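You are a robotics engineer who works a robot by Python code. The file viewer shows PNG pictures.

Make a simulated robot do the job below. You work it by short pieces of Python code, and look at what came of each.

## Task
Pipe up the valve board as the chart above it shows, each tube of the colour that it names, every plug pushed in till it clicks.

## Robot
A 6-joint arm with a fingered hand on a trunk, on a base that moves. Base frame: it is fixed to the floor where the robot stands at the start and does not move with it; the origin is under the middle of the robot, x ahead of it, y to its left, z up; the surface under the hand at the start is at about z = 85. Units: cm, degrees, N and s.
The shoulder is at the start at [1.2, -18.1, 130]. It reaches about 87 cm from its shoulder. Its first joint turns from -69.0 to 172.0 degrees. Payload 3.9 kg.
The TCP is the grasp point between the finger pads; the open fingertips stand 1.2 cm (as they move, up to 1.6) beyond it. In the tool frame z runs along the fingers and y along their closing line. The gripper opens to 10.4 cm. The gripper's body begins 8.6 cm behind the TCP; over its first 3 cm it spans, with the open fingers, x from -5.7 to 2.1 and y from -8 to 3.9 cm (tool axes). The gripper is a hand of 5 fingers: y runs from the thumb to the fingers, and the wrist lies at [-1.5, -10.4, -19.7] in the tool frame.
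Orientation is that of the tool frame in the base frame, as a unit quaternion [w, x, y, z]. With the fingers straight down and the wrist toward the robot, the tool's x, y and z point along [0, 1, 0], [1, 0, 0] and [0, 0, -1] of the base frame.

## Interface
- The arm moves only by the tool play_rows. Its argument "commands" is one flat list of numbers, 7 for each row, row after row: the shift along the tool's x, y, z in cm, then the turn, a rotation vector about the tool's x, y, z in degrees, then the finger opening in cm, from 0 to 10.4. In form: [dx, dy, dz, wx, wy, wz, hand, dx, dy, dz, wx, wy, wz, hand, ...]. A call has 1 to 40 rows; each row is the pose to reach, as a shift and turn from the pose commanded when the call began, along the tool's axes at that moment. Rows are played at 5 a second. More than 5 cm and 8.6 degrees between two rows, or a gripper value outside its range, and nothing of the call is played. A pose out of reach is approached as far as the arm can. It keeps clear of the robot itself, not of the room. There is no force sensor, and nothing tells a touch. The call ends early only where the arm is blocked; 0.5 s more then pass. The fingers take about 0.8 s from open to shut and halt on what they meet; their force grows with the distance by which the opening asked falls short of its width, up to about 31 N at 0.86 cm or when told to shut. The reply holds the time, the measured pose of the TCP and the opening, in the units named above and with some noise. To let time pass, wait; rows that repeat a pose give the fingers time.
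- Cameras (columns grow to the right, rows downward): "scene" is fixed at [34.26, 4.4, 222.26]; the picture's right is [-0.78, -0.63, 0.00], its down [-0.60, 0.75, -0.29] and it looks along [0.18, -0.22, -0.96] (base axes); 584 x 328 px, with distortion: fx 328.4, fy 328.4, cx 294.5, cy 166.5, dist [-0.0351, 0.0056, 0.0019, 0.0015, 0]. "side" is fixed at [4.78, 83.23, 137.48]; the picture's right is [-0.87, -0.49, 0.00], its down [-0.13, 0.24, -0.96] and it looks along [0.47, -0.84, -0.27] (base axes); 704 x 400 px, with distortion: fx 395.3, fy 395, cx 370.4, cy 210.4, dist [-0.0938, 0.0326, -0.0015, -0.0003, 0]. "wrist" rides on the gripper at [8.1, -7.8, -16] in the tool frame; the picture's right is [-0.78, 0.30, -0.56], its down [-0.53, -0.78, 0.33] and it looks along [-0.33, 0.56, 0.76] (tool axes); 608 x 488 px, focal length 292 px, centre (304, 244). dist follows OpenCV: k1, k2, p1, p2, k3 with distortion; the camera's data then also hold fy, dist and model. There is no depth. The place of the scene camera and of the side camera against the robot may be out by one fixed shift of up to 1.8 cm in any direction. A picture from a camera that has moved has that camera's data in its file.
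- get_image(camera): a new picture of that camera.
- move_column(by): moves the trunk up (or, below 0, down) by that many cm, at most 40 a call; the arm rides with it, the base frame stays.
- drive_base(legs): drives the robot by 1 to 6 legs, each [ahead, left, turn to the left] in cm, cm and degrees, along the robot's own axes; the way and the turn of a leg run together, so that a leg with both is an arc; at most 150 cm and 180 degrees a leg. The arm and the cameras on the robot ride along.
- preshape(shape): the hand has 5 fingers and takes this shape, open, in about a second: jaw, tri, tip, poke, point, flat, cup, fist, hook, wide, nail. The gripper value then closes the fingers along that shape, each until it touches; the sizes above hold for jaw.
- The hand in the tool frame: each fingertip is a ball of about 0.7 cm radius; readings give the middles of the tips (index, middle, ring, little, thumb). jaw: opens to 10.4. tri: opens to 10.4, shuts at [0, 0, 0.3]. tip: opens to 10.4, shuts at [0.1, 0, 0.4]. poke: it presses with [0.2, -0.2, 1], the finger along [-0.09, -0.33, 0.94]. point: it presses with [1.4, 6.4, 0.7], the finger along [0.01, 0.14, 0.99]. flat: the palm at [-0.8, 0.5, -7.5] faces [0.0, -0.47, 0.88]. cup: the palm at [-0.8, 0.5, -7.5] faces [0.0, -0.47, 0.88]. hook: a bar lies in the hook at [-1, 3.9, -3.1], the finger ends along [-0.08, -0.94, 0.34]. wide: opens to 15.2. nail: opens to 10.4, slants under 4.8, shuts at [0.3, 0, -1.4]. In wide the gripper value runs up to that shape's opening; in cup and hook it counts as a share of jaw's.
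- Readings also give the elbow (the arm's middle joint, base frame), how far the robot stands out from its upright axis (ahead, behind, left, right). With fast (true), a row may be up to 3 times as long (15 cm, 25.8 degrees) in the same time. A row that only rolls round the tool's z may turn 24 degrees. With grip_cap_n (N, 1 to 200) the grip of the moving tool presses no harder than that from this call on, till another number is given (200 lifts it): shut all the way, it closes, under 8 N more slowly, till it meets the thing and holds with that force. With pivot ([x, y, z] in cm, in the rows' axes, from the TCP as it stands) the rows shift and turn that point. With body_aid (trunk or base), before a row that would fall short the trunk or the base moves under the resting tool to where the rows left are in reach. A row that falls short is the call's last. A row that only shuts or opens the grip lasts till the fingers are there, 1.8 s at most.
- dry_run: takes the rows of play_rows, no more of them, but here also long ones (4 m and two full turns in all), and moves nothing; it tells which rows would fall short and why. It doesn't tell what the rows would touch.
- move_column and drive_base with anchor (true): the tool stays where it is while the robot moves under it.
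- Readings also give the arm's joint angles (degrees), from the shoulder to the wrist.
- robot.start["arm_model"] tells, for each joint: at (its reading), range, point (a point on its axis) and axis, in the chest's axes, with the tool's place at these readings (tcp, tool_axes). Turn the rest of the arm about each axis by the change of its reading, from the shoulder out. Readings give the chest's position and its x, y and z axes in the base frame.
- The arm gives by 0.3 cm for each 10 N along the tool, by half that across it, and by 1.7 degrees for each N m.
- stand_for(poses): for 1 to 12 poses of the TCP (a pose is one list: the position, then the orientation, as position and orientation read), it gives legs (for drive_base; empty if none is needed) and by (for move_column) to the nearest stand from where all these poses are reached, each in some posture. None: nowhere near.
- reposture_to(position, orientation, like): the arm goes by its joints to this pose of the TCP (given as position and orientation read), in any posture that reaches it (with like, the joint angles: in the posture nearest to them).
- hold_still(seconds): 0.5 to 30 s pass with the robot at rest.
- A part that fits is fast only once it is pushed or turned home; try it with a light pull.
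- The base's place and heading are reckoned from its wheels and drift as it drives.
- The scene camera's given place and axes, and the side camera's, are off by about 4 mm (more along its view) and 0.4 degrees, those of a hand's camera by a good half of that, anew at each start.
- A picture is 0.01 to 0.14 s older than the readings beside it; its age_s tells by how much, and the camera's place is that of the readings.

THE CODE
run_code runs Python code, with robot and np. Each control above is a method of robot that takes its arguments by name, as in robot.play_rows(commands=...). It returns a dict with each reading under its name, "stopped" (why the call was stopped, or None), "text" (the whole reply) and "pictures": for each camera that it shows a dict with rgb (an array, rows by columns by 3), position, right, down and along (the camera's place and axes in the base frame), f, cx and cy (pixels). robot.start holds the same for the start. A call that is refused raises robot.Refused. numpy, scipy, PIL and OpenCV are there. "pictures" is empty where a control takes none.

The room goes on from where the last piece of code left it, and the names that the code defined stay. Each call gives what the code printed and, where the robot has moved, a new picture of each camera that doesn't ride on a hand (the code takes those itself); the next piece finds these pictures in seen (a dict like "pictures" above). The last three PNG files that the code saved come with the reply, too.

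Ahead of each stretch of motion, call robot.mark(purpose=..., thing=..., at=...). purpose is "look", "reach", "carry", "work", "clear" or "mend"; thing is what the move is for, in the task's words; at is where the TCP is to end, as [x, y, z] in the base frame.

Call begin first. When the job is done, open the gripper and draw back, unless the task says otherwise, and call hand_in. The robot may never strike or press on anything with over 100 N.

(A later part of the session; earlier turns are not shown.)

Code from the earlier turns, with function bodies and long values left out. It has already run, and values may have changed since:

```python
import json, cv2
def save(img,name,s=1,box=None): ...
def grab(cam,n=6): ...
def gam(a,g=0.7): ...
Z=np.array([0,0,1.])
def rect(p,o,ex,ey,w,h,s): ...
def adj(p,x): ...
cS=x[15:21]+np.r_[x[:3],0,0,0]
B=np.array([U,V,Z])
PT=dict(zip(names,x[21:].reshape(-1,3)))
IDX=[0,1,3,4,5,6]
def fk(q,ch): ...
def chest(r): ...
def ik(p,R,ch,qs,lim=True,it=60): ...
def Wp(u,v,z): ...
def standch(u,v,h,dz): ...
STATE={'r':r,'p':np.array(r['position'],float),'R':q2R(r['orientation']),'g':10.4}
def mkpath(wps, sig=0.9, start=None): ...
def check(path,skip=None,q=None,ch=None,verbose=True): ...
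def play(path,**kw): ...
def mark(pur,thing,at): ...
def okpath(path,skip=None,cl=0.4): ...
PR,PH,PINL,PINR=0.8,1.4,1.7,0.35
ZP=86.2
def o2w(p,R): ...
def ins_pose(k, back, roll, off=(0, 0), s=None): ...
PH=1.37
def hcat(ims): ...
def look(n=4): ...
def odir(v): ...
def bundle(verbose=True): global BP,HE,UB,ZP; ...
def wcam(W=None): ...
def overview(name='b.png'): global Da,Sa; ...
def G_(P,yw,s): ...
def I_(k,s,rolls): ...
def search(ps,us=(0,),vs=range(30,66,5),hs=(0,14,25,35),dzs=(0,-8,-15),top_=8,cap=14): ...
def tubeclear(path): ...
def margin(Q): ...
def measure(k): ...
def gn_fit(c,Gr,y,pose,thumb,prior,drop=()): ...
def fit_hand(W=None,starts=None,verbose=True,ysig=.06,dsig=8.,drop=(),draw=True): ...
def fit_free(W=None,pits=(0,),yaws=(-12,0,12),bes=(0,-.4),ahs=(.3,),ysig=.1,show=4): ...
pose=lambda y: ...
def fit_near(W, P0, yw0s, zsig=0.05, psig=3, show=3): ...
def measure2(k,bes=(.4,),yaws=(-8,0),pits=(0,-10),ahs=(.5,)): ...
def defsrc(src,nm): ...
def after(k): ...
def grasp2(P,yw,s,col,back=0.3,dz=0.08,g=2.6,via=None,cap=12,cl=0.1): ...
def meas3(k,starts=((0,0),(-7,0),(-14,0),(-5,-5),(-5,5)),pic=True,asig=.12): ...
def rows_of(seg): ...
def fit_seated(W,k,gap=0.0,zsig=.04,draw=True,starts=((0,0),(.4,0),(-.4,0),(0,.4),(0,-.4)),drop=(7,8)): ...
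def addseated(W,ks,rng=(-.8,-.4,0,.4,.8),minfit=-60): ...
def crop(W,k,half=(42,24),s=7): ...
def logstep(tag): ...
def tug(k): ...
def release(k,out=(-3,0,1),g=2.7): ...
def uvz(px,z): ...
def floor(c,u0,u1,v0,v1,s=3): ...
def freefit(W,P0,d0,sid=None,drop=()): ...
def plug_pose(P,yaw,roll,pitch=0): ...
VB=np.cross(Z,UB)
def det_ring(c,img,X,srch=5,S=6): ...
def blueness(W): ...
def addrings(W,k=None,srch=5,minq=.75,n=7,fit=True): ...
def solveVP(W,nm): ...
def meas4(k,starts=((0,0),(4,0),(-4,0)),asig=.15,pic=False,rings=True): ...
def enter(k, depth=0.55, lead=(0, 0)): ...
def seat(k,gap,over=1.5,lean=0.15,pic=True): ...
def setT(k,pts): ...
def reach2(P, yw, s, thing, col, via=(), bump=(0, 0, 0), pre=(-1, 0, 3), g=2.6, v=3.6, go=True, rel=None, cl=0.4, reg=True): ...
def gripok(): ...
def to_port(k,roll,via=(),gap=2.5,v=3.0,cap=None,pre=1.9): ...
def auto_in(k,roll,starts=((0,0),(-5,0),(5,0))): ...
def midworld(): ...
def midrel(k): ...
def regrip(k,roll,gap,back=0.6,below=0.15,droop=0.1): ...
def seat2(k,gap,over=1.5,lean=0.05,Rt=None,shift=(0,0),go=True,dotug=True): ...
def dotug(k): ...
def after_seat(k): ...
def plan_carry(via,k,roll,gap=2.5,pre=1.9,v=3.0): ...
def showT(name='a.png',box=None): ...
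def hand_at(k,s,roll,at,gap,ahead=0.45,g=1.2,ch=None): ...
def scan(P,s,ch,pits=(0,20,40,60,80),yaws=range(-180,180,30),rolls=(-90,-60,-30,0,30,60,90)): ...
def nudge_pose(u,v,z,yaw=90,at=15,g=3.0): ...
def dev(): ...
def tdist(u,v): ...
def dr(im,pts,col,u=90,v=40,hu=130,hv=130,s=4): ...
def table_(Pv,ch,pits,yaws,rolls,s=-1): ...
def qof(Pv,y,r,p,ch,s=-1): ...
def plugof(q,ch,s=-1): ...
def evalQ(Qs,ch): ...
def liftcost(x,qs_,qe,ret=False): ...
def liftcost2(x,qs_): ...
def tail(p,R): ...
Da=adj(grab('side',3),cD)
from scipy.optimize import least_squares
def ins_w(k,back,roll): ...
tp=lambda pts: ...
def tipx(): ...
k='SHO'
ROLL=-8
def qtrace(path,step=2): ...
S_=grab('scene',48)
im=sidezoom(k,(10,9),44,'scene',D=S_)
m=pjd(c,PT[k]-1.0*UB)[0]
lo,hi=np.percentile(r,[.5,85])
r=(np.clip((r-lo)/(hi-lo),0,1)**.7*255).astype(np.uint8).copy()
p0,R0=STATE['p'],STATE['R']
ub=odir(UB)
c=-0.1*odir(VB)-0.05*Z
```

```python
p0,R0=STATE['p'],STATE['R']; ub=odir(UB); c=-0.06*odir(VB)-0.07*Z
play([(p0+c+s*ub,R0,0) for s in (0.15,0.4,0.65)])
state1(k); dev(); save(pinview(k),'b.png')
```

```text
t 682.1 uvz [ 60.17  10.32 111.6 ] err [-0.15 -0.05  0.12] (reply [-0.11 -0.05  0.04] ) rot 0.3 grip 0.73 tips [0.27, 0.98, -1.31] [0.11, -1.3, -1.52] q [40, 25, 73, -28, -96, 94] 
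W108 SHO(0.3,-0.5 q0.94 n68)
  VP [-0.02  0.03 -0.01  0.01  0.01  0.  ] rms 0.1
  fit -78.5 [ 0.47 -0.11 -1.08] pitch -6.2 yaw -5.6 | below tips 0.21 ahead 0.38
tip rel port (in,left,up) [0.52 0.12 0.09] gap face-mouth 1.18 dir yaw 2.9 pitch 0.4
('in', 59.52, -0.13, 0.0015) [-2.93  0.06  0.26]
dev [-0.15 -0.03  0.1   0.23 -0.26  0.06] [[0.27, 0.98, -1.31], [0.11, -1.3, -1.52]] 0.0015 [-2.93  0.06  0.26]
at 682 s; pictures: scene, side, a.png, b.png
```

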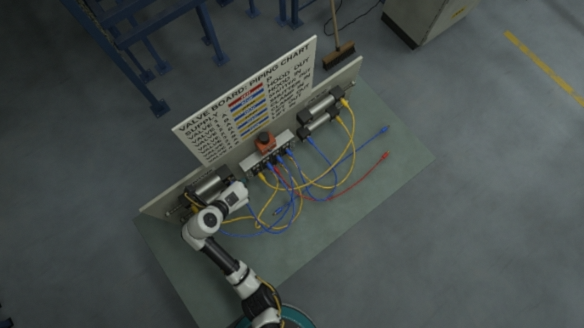

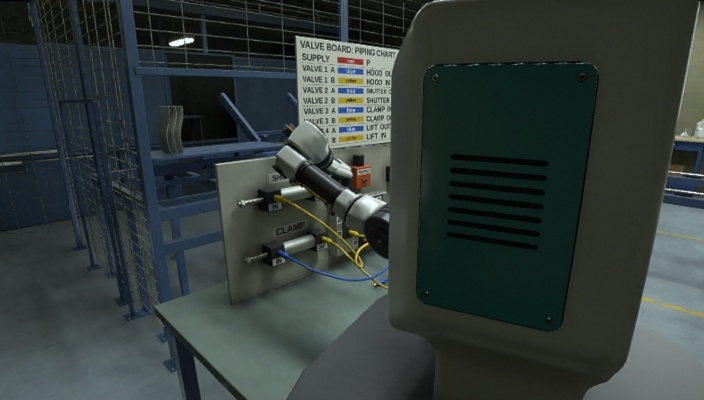

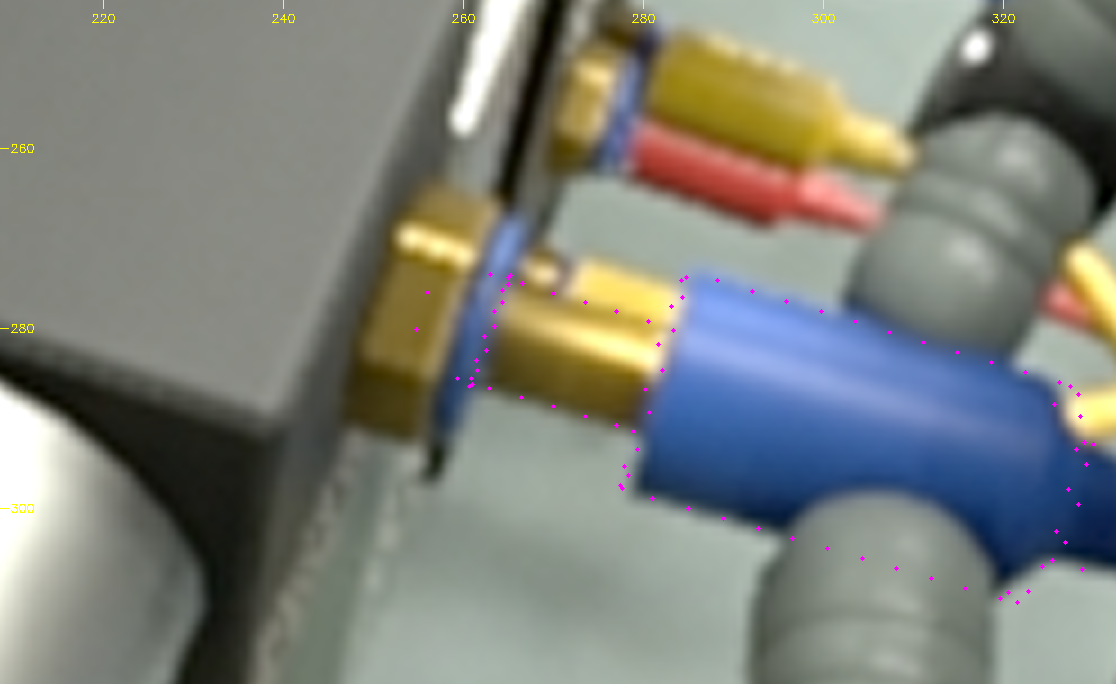

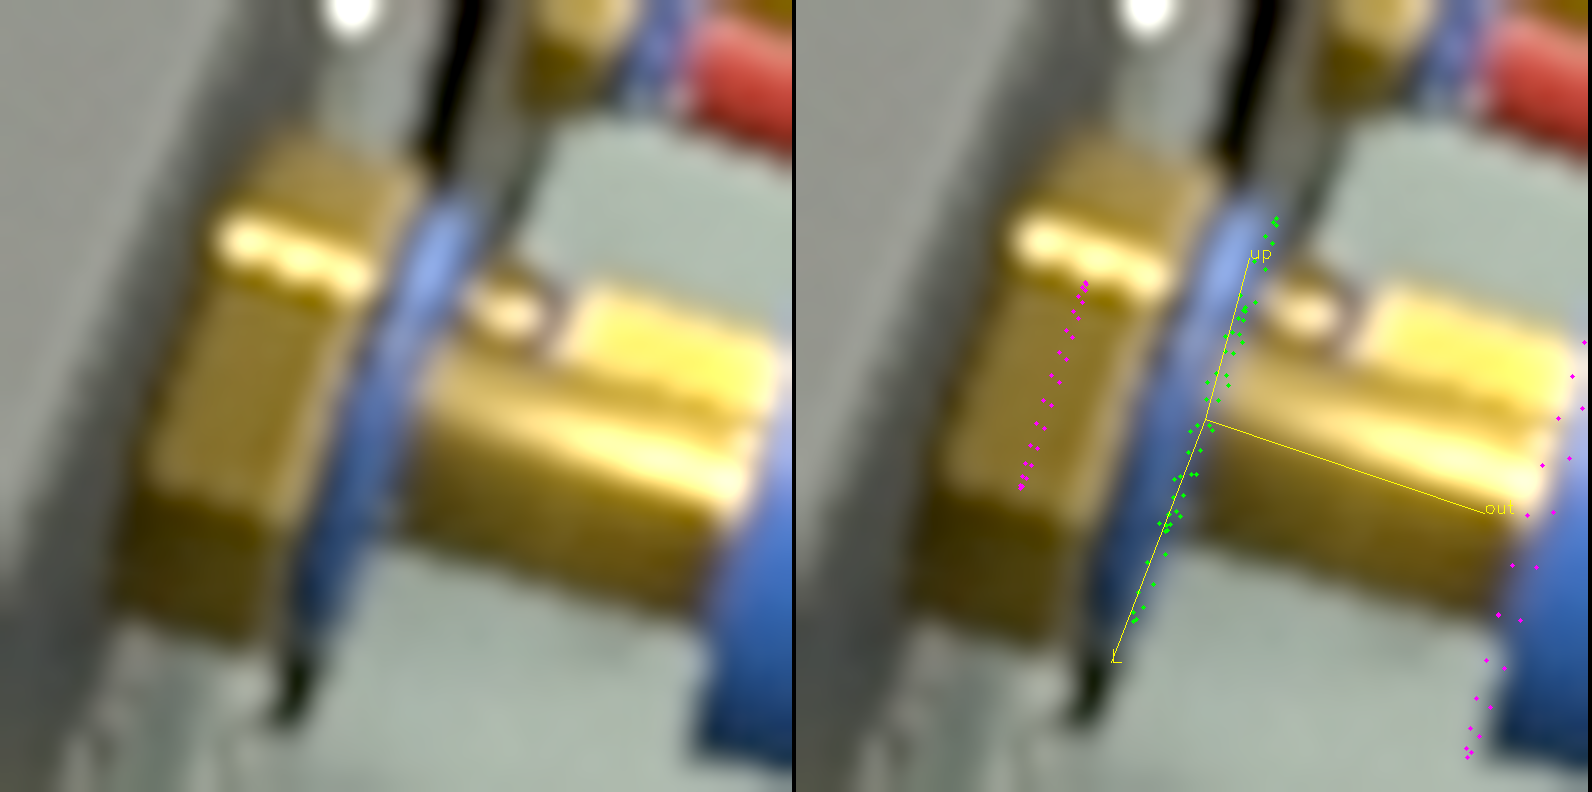

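```python
goin(k,0.6,0,(0.03,-0.06))
state1(k,rings=False); dev(); save(pinview(k),'b.png')
```

```text
rows 2 ikerr 0.00 margin 20 maxdq 2 clear (2.0, 'tip', 'sh', 1) q [42, 25, 69, -28, -94, 94]
t 682.8 uvz [ 60.74  10.37 111.6 ] err [-0.19  0.02  0.18] (reply [-0.37  0.03 -0.02] ) rot 0.4 grip 0.67 tips [0.27, 0.98, -1.31] [0.23, -1.35, -1.55] q [41, 24, 71, -29, -96, 94] 
  fit -81.3 [ 0.49 -0.09 -1.11] pitch -6.2 yaw -4.7 | below tips 0.21 ahead 0.34
tip rel port (in,left,up) [1.07 0.12 0.15] gap face-mouth 0.63 dir yaw 2.0 pitch 0.6
('in', 60.12, -0.28, 0.0014) [-2.34  0.15  0.31]
dev [-0.2   0.01  0.18  0.12 -0.35 -0.07] [[0.27, 0.98, -1.31], [0.23, -1.35, -1.55]] 0.0014 [-2.34  0.15  0.31]
at 683 s; pictures: scene, side, a.png, b.png
```

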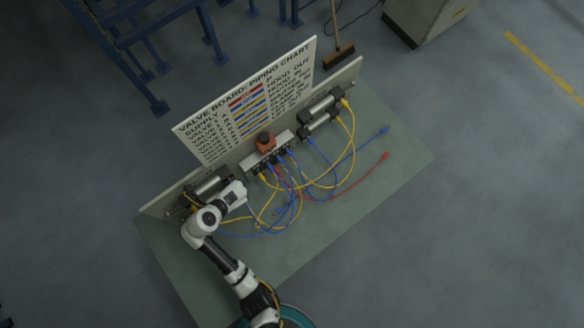

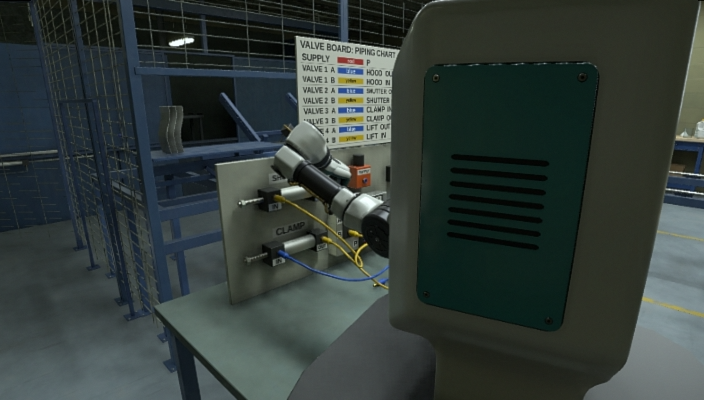

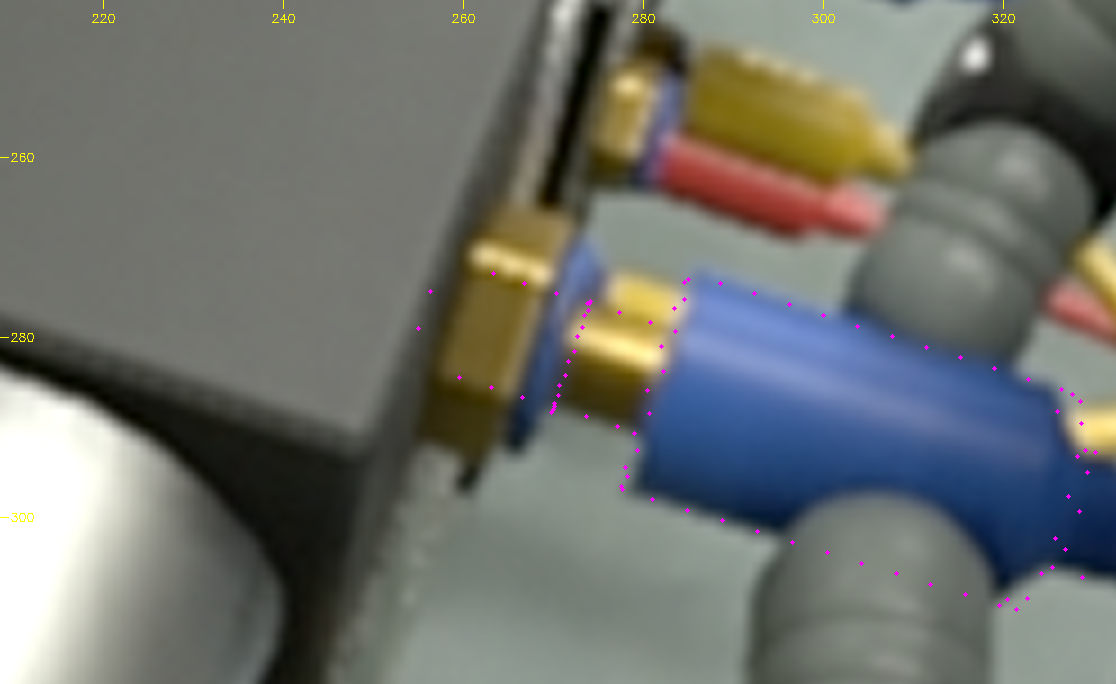

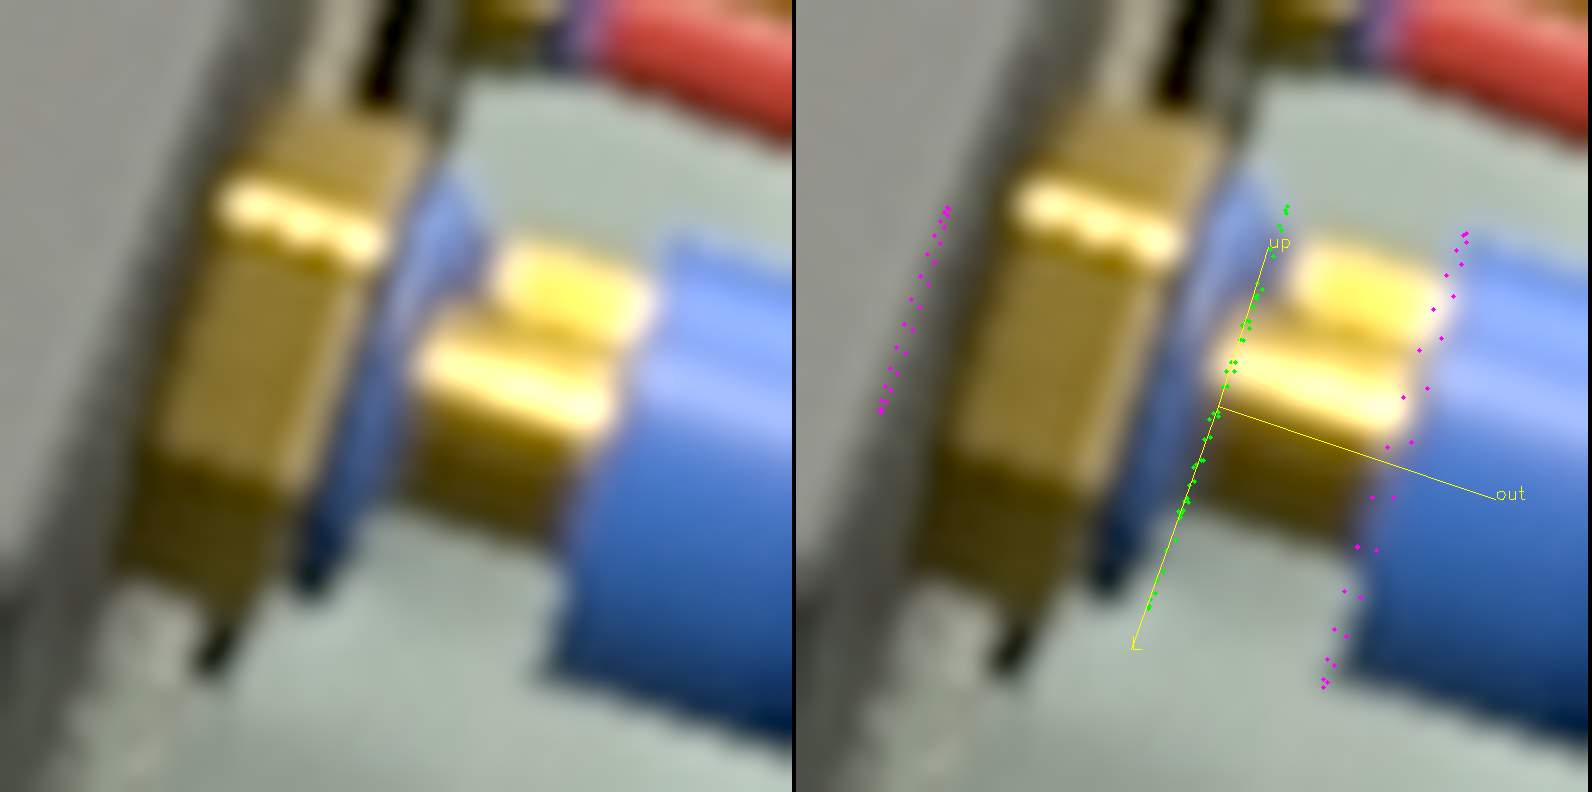

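```python
seat3(k,0.48,(0.03,-0.06)); dev(); save(pinview(k),'b.png')
```

```text
rows 8 ikerr 0.00 margin 21 maxdq 3 clear (1.3, 'tip', 'sh', 3) q [43, 24, 67, -29, -93, 94]
t 684.7 uvz [ 61.46  10.29 111.47] err [-0.47 -0.03  0.11] (reply [-0.6   0.09  0.13] ) rot 0.4 grip 0.66 tips [0.26, 1.09, -1.3] [0.11, -1.27, -1.52] q [43, 24, 68, -29, -94, 94] 
('press', 61.12, -0.54, 0.0) tips rel port [-1.67  0.03  0.15]
dev [-0.48 -0.04  0.11  0.09 -0.33 -0.2 ] [[0.26, 1.09, -1.3], [0.11, -1.27, -1.52]] 0.0 [-1.67  0.03  0.15]
at 685 s; pictures: scene, side, a.png, b.png
```

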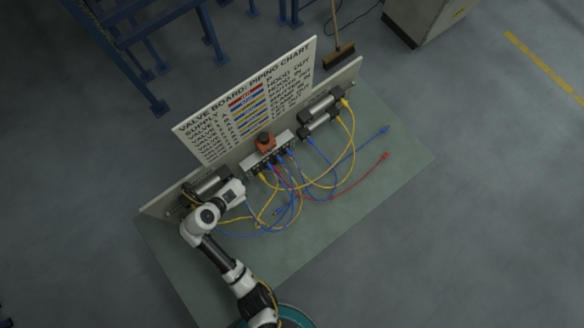

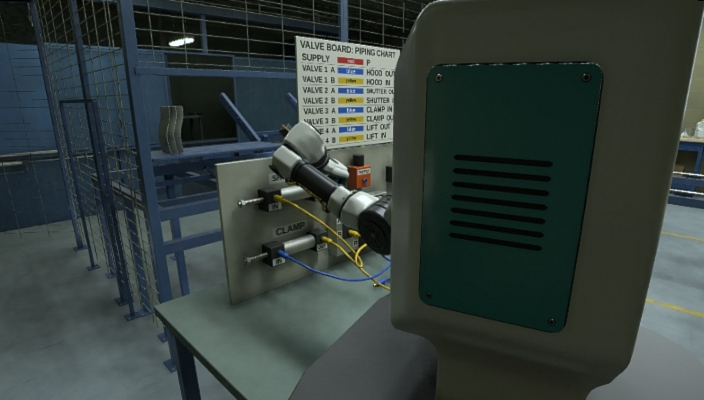

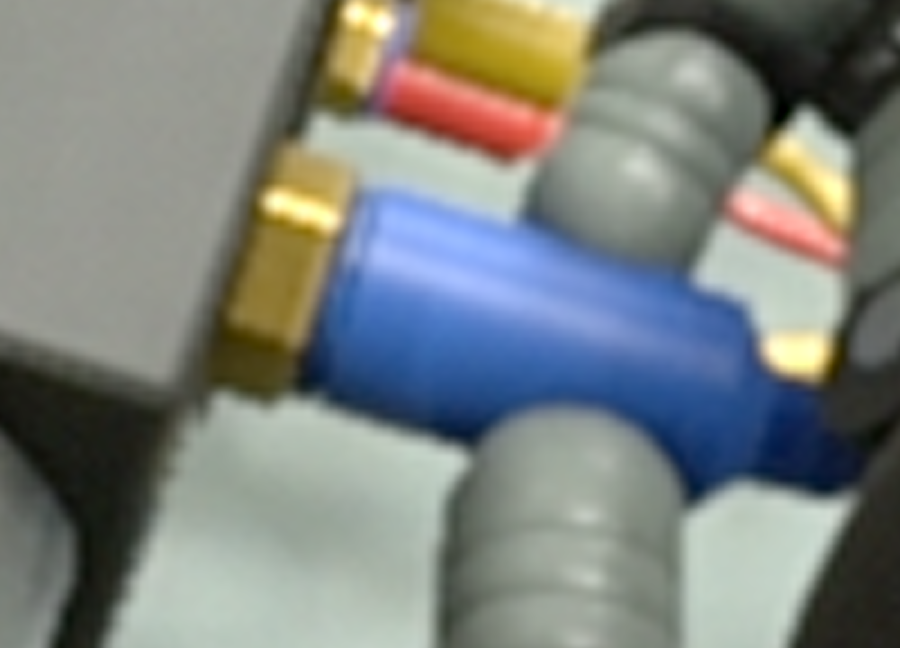

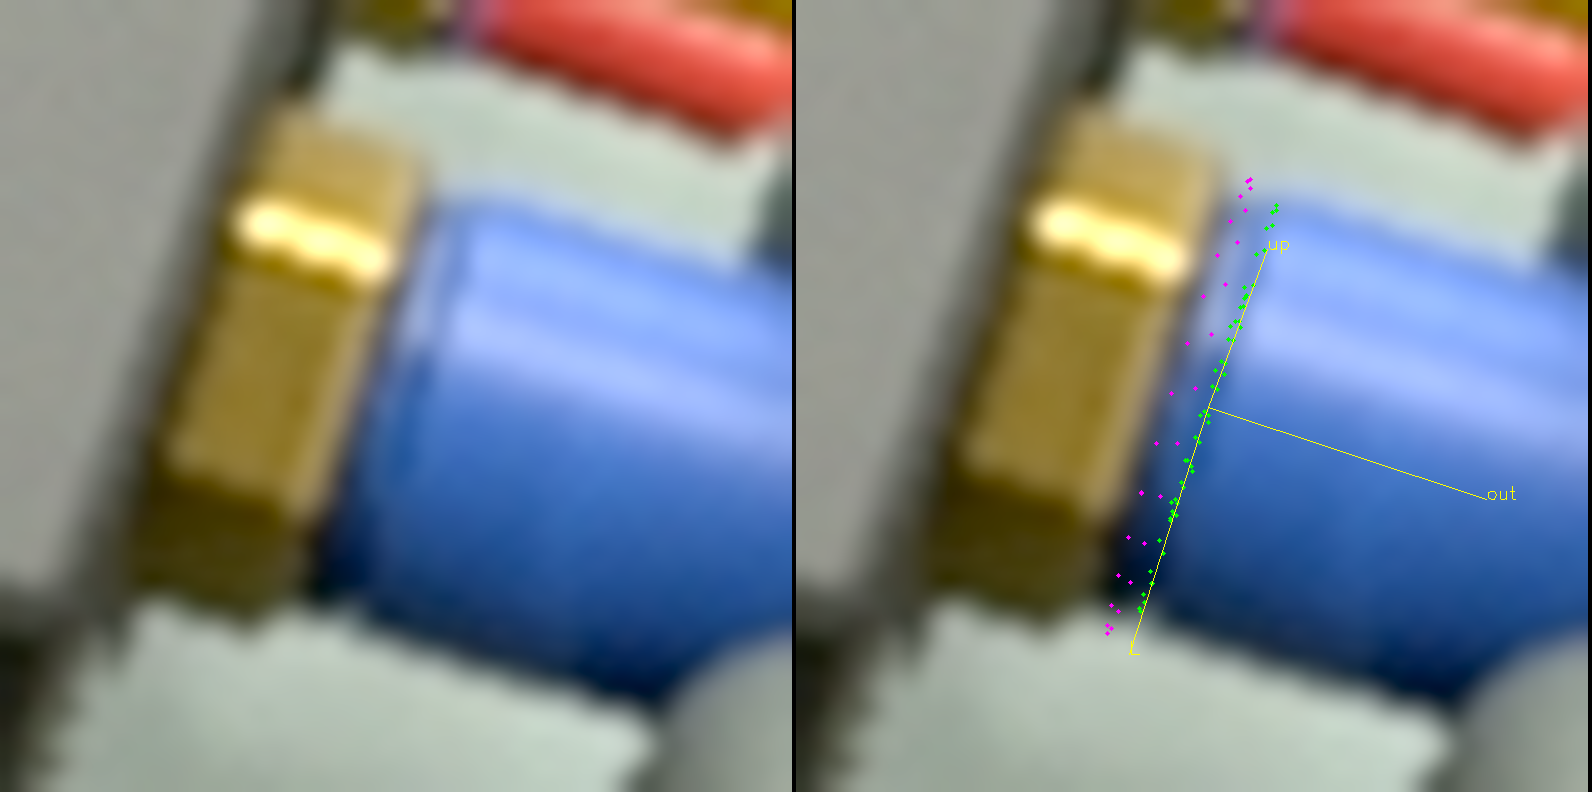

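```python
dotug2(k,(0,0),0.34); dev()
```

```text
    e=logstep('x')[2]; dist=-e*1.0+0.38; n=int(np.ceil(dist/0.55)); push([-dist*(i+1)/n for i in range(n)],0.0); return logstep('tug')

t 685.5 uvz [ 61.24  10.35 111.47] err [ 0.19 -0.03  0.11] (reply [0.16 0.07 0.05] ) rot 0.5 grip 0.65 tips [0.27, 0.99, -1.28] [0.25, -1.27, -1.52] q [42, 24, 70, -29, -95, 94] 
('tug', 60.24, 0.18, 0.0032)
dev [ 0.18 -0.03  0.11  0.18 -0.47  0.17] [[0.27, 0.99, -1.28], [0.25, -1.27, -1.52]] 0.0032 [-1.81  0.11  0.16]
at 686 s; pictures: scene, side, a.png
```

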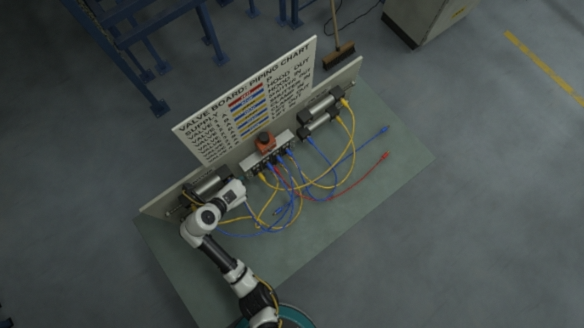

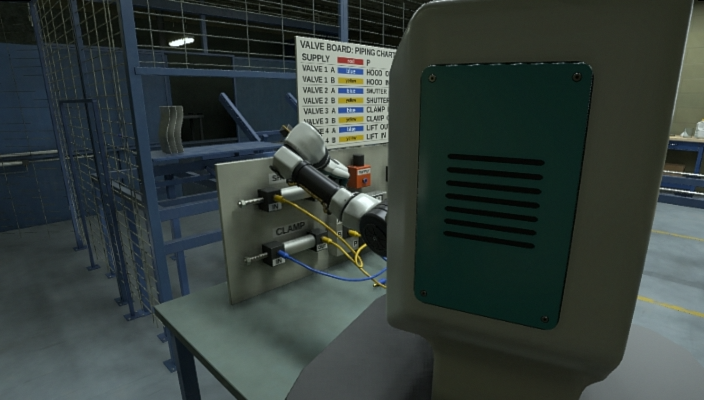

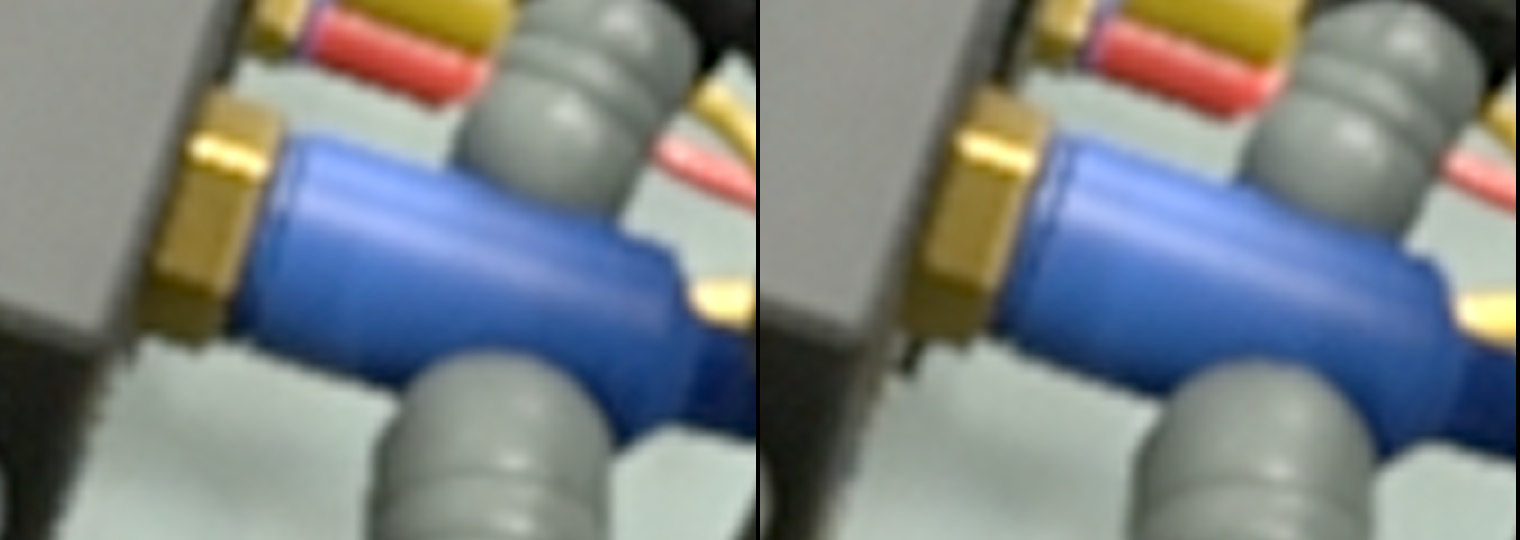

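```python
PB=Wp(53.4,-55.1,ZP); print(base_w())
o=search([G_(PB,-90,-1)],us=(-2.5,),vs=range(-70,10,8),hs=(-30,-15,0,11,25),dzs=(4.5,),top_=14,cap=60)
```

```text
    play(path+[(pg,Rg,g),(pg,Rg,0)],grip_cap_n=cap)
    pm,Rm=o2w(*meas()); ft=np.array(STATE['r']['fingertips']); mid=(ft[0]+ft[4])/2; d=hdir(s,0,0); dn=np.array([-s*d[2],0,s*d[0]]); Pt=Rm.T@(P-pm)
    ah=(Pt-mid)@d; be=(Pt-mid)@dn; print('expected ahead %.2f below %.2f side %.2f half-width %.2f'%(ah,be,Pt[1]-mid[1],(ft[0,1]-ft[4,1])/2))
    HOLD.update(P=mid+ah*d+be*dn+np.array([0,YB,0]),d=d,col=col,s=s,ah=ah)
    return fit_hand(starts=[(0,0),(0,4),(0,-4)])

(np.float64(-2.4645833314030683), np.float64(51.60430033307887), np.float64(16.7871587167123))
(np.float64(33.5), (-2.5, -14, 25, 4.5), [33])
(np.float64(28.9), (-2.5, -6, 25, 4.5), [29])
(np.float64(27.0), (-2.5, -14, 11, 4.5), [27])
(np.float64(26.1), (-2.5, -22, 25, 4.5), [26])
(np.float64(22.6), (-2.5, -6, 11, 4.5), [22])
(np.float64(20.6), (-2.5, 2, 25, 4.5), [20])
(np.float64(20.3), (-2.5, -14, 0, 4.5), [20])
(np.float64(20.2), (-2.5, -22, 11, 4.5), [20])
(np.float64(17.6), (-2.5, -30, 25, 4.5), [17])
(np.float64(15.1), (-2.5, -6, 0, 4.5), [15])
(np.float64(14.8), (-2.5, -22, 0, 4.5), [15])
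(np.float64(13.7), (-2.5, 2, 11, 4.5), [14])
(np.float64(11.4), (-2.5, -30, 11, 4.5), [11])
(np.float64(11.4), (-2.5, -38, 25, 4.5), [11])
at 686 s; pictures: none, as the robot has not moved
```

```python
ps=[G_(PB,-90,-1),I_('1A',-1,(-20,-28,-35)),G_(Wp(37,-35,ZP),-100,-1),I_('HOO',-1,(-20,-10,0,10)),G_(Wp(44.4,-47,ZP),-85,-1),I_('SUP',-1,(-20,-10,0,10))]
o=search(ps,us=(-2.5,),vs=range(-18,27,4),hs=(0,8,16,24,32),dzs=(4.5,-2),top_=24,cap=16)
```

```text
(np.float64(97.4), (-2.5, -2, 24, 4.5), [25, 16, 20, 26, 21, 32])
(np.float64(95.3), (-2.5, 2, 16, 4.5), [17, 14, 20, 36, 34, 37])
(np.float64(93.0), (-2.5, 10, 8, -2), [11, 16, 30, 30, 26, 35])
(np.float64(93.0), (-2.5, -10, 32, 4.5), [23, 17, 12, 20, 18, 31])
(np.float64(91.4), (-2.5, 6, 8, -2), [19, 10, 23, 32, 32, 32])
(np.float64(90.9), (-2.5, 6, 16, 4.5), [9, 18, 27, 34, 28, 36])
(np.float64(90.8), (-2.5, -6, 24, 4.5), [28, 13, 12, 30, 30, 33])
(np.float64(88.6), (-2.5, -2, 16, -2), [31, 8, 15, 36, 22, 33])
(np.float64(87.4), (-2.5, -2, 16, 4.5), [21, 9, 13, 38, 36, 33])
(np.float64(83.9), (-2.5, -14, 32, 4.5), [31, 14, 5, 25, 29, 32])
(np.float64(83.8), (-2.5, 2, 8, -2), [24, 4, 14, 35, 39, 29])
(np.float64(79.6), (-2.5, -10, 24, 4.5), [31, 9, 5, 30, 33, 29])
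(np.float64(78.9), (-2.5, -10, 24, -2), [25, 8, 6, 28, 25, 32])
(np.float64(78.3), (-2.5, 2, 8, 4.5), [11, 6, 12, 35, 32, 29])
(np.float64(77.4), (-2.5, 6, 8, 4.5), [1, 11, 19, 33, 31, 35])
(np.float64(75.6), (-2.5, -6, 16, 4.5), [25, 5, 6, 38, 30, 26])
(np.float64(74.6), (-2.5, 6, 0, -2), [12, 1, 12, 26, 34, 24])
(np.float64(74.6), (-2.5, -6, 16, -2), [34, 3, 6, 35, 31, 27])
(np.float64(73.0), (-2.5, 10, 0, -2), [1, 6, 19, 24, 35, 29])
(np.float64(72.9), (-2.5, -18, 32, 4.5), [37, 10, -2, 26, 27, 27])
(np.float64(72.4), (-2.5, 10, 16, 4.5), [-9, 24, 34, 27, 23, 37])
(np.float64(72.3), (-2.5, 14, 16, 4.5), [-9, 30, 30, 20, 19, 38])
(np.float64(72.3), (-2.5, 14, 8, 4.5), [-9, 22, 31, 30, 19, 37])
(np.float64(72.3), (-2.5, 14, 8, -2), [-9, 23, 32, 27, 22, 37])
at 686 s; pictures: none, as the robot has not moved
```

```python
setT('B1',[(65,13,112.6),(58,13,112),(51,12,110),(46,8,105),(45,3,101),(49,-1,99.5),(56,-2,100.5),(64,-2.3,101.5)])
S1=(-2.5,0,21); chS=standch(*S1,4.5)
for S_ in [(-2.5,0,21),(-2.5,-2,24),(-2.5,2,18),(-2.5,1,22)]:
    ch_=standch(*S_,4.5); print(S_)
    for P_,y_ in (((53.4,-55.1,ZP),-90),((50,-55,100),-90),((46,-50,120),-90)):
        q,m=qof(P_,y_,0,0,ch_); print('  ',P_,np.round(q[IDX]).astype(int).tolist(),int(m))
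    for ro in (-20,-28,-35):
        q,m=qof(tuple(B@PT['1A']-[PH,0,0]),0,ro,0,ch_); print('   1A',ro,np.round(q[IDX]).astype(int).tolist(),int(m))
```

```text
(-2.5, 0, 21)
   (53.4, -55.1, np.float64(85.85468688241374)) [-2, 42, 56, -21, -35, 31] 21
   (50, -55, 100) [-26, 65, 94, 3, -58, 38] -9
   (46, -50, 120) [-3, 64, 130, 24, -115, 27] -9
   1A -20 [35, -2, 80, 7, -71, -92] 21
   1A -28 [37, -5, 77, -2, -73, -94] 18
   1A -35 [38, -7, 73, -10, -73, -96] 15
(-2.5, -2, 24)
   (53.4, -55.1, np.float64(85.85468688241374)) [-9, 44, 61, -20, -39, 36] 24
   (50, -55, 100) [-33, 67, 98, 3, -61, 46] -9
   (46, -50, 120) [-8, 64, 130, 17, -115, 30] -9
   1A -20 [34, -1, 81, 6, -71, -89] 22
   1A -28 [36, -4, 77, -3, -73, -92] 19
   1A -35 [38, -6, 73, -10, -73, -93] 17
(-2.5, 2, 18)
   (53.4, -55.1, np.float64(85.85468688241374)) [5, 40, 49, -23, -30, 25] 17
   (50, -55, 100) [-34, 76, 89, 3, -50, 49] -9
   (46, -50, 120) [3, 62, 127, 28, -115, 21] -9
   1A -20 [36, -3, 79, 8, -71, -95] 20
   1A -28 [37, -6, 76, -1, -73, -97] 17
   1A -35 [39, -8, 72, -9, -73, -98] 14
(-2.5, 1, 22)
   (53.4, -55.1, np.float64(85.85468688241374)) [-4, 44, 54, -21, -33, 33] 20
   (50, -55, 100) [-31, 68, 93, 4, -55, 43] -9
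   (46, -50, 120) [-5, 65, 129, 24, -115, 30] -9
   1A -20 [34, 1, 82, 9, -72, -91] 23
   1A -28 [36, -2, 79, 0, -74, -94] 20
   1A -35 [37, -5, 75, -8, -74, -96] 18
at 686 s; pictures: none, as the robot has not moved
```

```python
r1,w=release(k,out=(-4,0,3))
p3,R3=w[-1][0],w[-1][1]
w2=w+[(p3+odir(B.T@np.array([-8,0,4.])),R3,2.7,3.0)]
path=r1+mkpath(w2,sig=0.85,start=r1[-1]); ok=okpath(path,k,-0.1); tubeclear(path[4:]); qs(path)
L=legs_to([S1]); print(L); e,mm,wv,qe=check(path,k,verbose=False); ride2(qe,track(L,n=30))
if ok and mm>12:
    mark('clear','blue plug in SHUTTER OUT',path[-1][0]); play(path,grip_cap_n=10); W=look(4); save(W['rgb'],'c.png',1.5); overview('b.png'); save(gam(Da['rgb']),'a.png',4,(220,160,420,330))
```

```text
rows 12 ikerr 3.92 margin 0 maxdq 7 clear (1.6, 'tip', 'sh', 0) q [32, 36, 107, -19, -115, 87]
dry: would fall short: row 10, 11, 12 (row 10: joint 5 at its end (1 is at the shoulder); short by 2.6 cm and 0.0 degrees; another posture of the arm reaches the last pose; with body_aid the robot looks for a place from which the rows are in reach)
fingertips at the last pose, as now bent (base frame): [
tubes {'Y1': (8.4, 'w6', 0), 'Y2': (15.9, 'ttip', 0), 'R': (26.6, 'itip', 0), 'Y4': (27.8, 'itip', 0), 'B3': (25.2, 'rpip', 0), 'Y3': (19.2, 'itip', 0), 'B4': (18.7, 'tip', 0), 'B1': (1.8, 'ttip', 0)}
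[[42, 25, 69, -28, -94, 94], [42, 25, 69, -28, -94, 94], [43, 25, 72, -28, -97, 92], [40, 28, 83, -26, -105, 89], [35, 32, 98, -22, -115, 87], [32, 36, 106, -19, -115, 87]]
[[-16.7, -48.8, 4.2]]
{'Y1': (14.5, 0), 'Y3': (11.2, 30), 'B1': (10.6, 2), 'board': (13.9, 30), 'chart': (13.7, 30), 'sup': (11.6, 16), 'sh': (14.4, 3), 'ho': (12.4, 30), 'rodr': (14.8, 30)} base-table min 31.5
[[55.0, 14.0, 122.0, 31.0], [56.0, 6.0, 122.0, 32.0], [56.0, -2.0, 122.0, 32.0], [56.0, -10.0, 122.0, 32.0], [57.0, -18.0, 122.0, 32.0], [57.0, -26.0, 122.0, 32.0], [58.0, -34.0, 122.0, 31.0]]
at 686 s; pictures: scene, side
```

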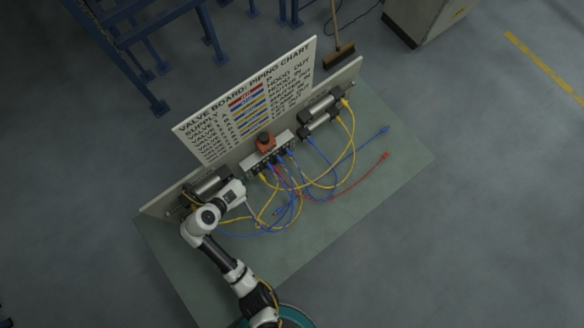

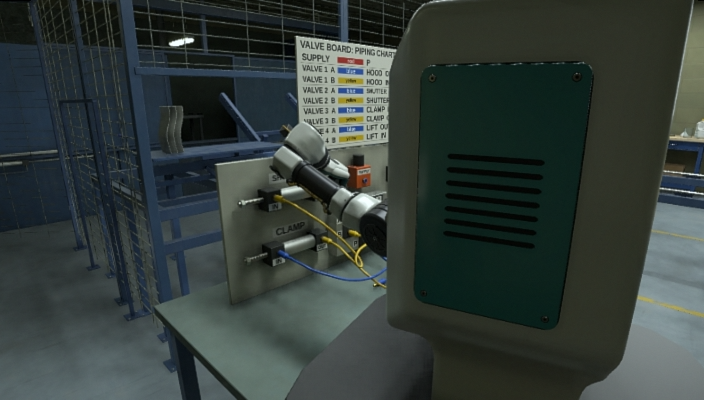

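```python
ch=chest(STATE['r']); chW=o2w(*ch)
def fkq(q6,ch_):
    q=np.zeros(7); q[IDX]=q6; return fk(q,ch_)
for qt_ in ([25,35,105,-22,-85,75],[20,35,110,-22,-80,70],[30,30,105,-25,-85,75],[25,40,105,-20,-85,75],[20,45,105,-20,-85,70]):
    p,R,_,_=fkq(qt_,chW); print(qt_,(B@p).round(0))
r1,w=release(k,out=(-2,0,2))
qt_=[22,36,107,-22,-86,74]; pt,Rt,_,_=fkq(qt_,ch)
qa=ik(w[-1][0],w[-1][1],ch,STATE['r']['joint angles'])[0]
w2=w+[fkq(qa[IDX]+(np.array(qt_)-qa[IDX])*f,ch)[:2]+(2.7,3.3) for f in (.25,.5,.75,1)]
path=r1+mkpath(w2,sig=0.85,start=r1[-1]); e,mm,wv,qe=check(path,k); tubeclear(path[4:]); qs(path); print(np.array([B@o2wP(p) for p,R,g in path]).round(0).tolist()); ride2(qe,track(L,n=30))
```

```text
[25, 35, 105, -22, -85, 75] [ 62.  15. 123.]
[20, 35, 110, -22, -80, 70] [ 62.  18. 122.]
[30, 30, 105, -25, -85, 75] [ 63.  18. 125.]
[25, 40, 105, -20, -85, 75] [ 62.  13. 125.]
[20, 45, 105, -20, -85, 70] [ 61.  10. 124.]
rows 13 ikerr 0.01 margin 15 maxdq 6 clear (1.6, 'tip', 'sh', 0) q [22, 36, 107, -22, -86, 74]
tubes {'Y1': (8.4, 'w6', 0), 'Y2': (16.0, 'ttip', 0), 'R': (26.6, 'itip', 0), 'Y4': (27.8, 'itip', 0), 'B3': (25.3, 'rpip', 0), 'Y3': (19.3, 'itip', 0), 'B4': (18.8, 'tip', 0), 'B1': (1.8, 'ttip', 0)}
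[[42, 25, 69, -28, -94, 94], [42, 25, 69, -28, -94, 94], [43, 25, 72, -28, -97, 92], [39, 28, 82, -27, -100, 87], [31, 31, 94, -25, -94, 81], [24, 35, 105, -23, -87, 75], [22, 36, 107, -22, -86, 74]]
[[66.0, 13.0, 111.0], [66.0, 13.0, 111.0], [66.0, 13.0, 111.0], [66.0, 13.0, 112.0], [65.0, 13.0, 113.0], [64.0, 13.0, 115.0], [63.0, 13.0, 116.0], [63.0, 13.0, 117.0], [62.0, 13.0, 119.0], [62.0, 14.0, 120.0], [61.0, 15.0, 121.0], [61.0, 15.0, 121.0], [61.0, 15.0, 121.0]]
{'Y1': (10.9, 0), 'Y3': (10.3, 30), 'B1': (7.5, 4), 'board': (8.2, 30), 'chart': (8.9, 25), 'sup': (5.8, 14), 'sh': (9.6, 5), 'ho': (7.9, 30), 'rodr': (12.0, 30)} base-table min 31.5
[[61.0, 15.0, 121.0, 31.0], [61.0, 8.0, 121.0, 32.0], [61.0, -0.0, 121.0, 32.0], [62.0, -8.0, 121.0, 32.0], [62.0, -16.0, 121.0, 32.0], [63.0, -24.0, 121.0, 32.0], [63.0, -31.0, 121.0, 31.0]]
at 686 s; pictures: none, as the robot has not moved
```

```python
qh=np.array([-2,42,56,-21,-35,31.])
def posq(target,q0,ch_,w=.03,lo=None):
    f=lambda x:np.r_[(B@fkq(x,ch_)[0]-target),(x-q0)*w,np.maximum(17-margin(x),0),np.maximum(-100-x[4],0)]
    x=least_squares(f,np.array(q0,float)).x; return x
for tg in ([50,8,120],[48,5,120],[50,5,122]):
    x=posq(np.array(tg),[10,42,110,-21,-70,55],chW); p,R,pts,axs=fkq(x,chW); print(x.round(0),(B@p).round(0),(B@R[:,2]).round(2),int(margin(x)))
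qt_=posq(np.array([50,6,120]),[10,42,110,-21,-70,55],chW)
r1,w=release(k,out=(-2,0,2.5))
qa=ik(w[-1][0],w[-1][1],ch,STATE['r']['joint angles'])[0]
w2=w+[(lambda p,R:(p+2.0*np.sin(np.pi*f)*Z,R))(*fkq(qa[IDX]+(np.array(qt_)-qa[IDX])*f,ch)[:2])+(2.7,3.3) for f in (.25,.5,.75,1)]
path=r1+mkpath(w2,sig=0.85,start=r1[-1]); e,mm,wv,qe=check(path,k); tubeclear(path[5:]); qs(path); print(np.array([B@o2wP(p) for p,R,g in path]).round(0).tolist()); ride2(qe,track(L,n=30))
```

```text
[  0.  48. 116. -35. -95.  50.] [ 50.   8. 120.] [ 0.22 -0.76 -0.62] 20
[ -2.  51. 113. -39. -98.  48.] [ 48.   5. 120.] [ 0.08 -0.84 -0.53] 16
[  2.  52. 112. -35. -97.  50.] [ 50.   5. 122.] [ 0.14 -0.81 -0.57] 18
rows 18 ikerr 0.01 margin 13 maxdq 5 clear (1.6, 'tip', 'sh', 0) q [1, 50, 113, -35, -96, 50]
tubes {'Y1': (9.4, 'tip', 0), 'Y2': (17.2, 'ttip', 0), 'R': (27.7, 'itip', 0), 'Y4': (28.5, 'itip', 4), 'B3': (25.3, 'itip', 4), 'Y3': (20.4, 'itip', 0), 'B4': (19.9, 'tip', 0), 'B1': (2.8, 'ttip', 0)}
[[42, 25, 69, -28, -94, 94], [42, 25, 69, -28, -94, 94], [43, 25, 71, -28, -97, 92], [41, 27, 79, -28, -102, 87], [34, 32, 87, -30, -102, 77], [25, 38, 95, -31, -101, 68], [16, 43, 103, -32, -99, 60], [7, 47, 109, -34, -97, 53], [1, 50, 113, -35, -96, 50]]
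[[66.0, 13.0, 111.0], [66.0, 13.0, 111.0], [66.0, 13.0, 111.0], [66.0, 13.0, 112.0], [65.0, 13.0, 113.0], [65.0, 13.0, 115.0], [63.0, 12.0, 116.0], [61.0, 11.0, 117.0], [60.0, 9.0, 117.0], [58.0, 8.0, 118.0], [56.0, 7.0, 119.0], [55.0, 6.0, 119.0], [53.0, 6.0, 119.0], [52.0, 5.0, 120.0], [51.0, 6.0, 120.0], [50.0, 6.0, 120.0], [50.0, 6.0, 120.0], [50.0, 6.0, 120.0]]
{'Y1': (12.3, 1), 'Y3': (8.4, 26), 'B1': (8.1, 0), 'ho': (14.7, 30)} base-table min 31.5
[[50.0, 6.0, 120.0, 31.0], [50.0, -2.0, 120.0, 32.0], [50.0, -10.0, 120.0, 32.0], [51.0, -17.0, 120.0, 32.0], [51.0, -25.0, 120.0, 32.0], [52.0, -33.0, 120.0, 32.0], [53.0, -41.0, 120.0, 31.0]]
at 686 s; pictures: none, as the robot has not moved
```

```python
mark('clear','blue plug in SHUTTER OUT',path[-1][0])
if okpath(path,k,-0.1):
    play(path,grip_cap_n=10); W=look(4); save(W['rgb'],'c.png',1.5); overview('b.png'); save(gam(Da['rgb']),'a.png',5,(220,150,420,320))
```

```text
rows 18 ikerr 0.01 margin 13 maxdq 5 clear (1.6, 'tip', 'sh', 0) q [1, 50, 113, -35, -96, 50]
t 690.0 uvz [ 44.94   4.56 119.97] err [-0.12 -0.13 -0.02] (reply [-0.24  0.07  0.01] ) rot 0.2 grip 2.73 tips [0.17, 2.1, -1.42] [0.23, -2.08, -1.55] q [2, 48, 113, -37, -95, 48]
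at 690 s; pictures: scene, side, c.png, b.png, a.png
```

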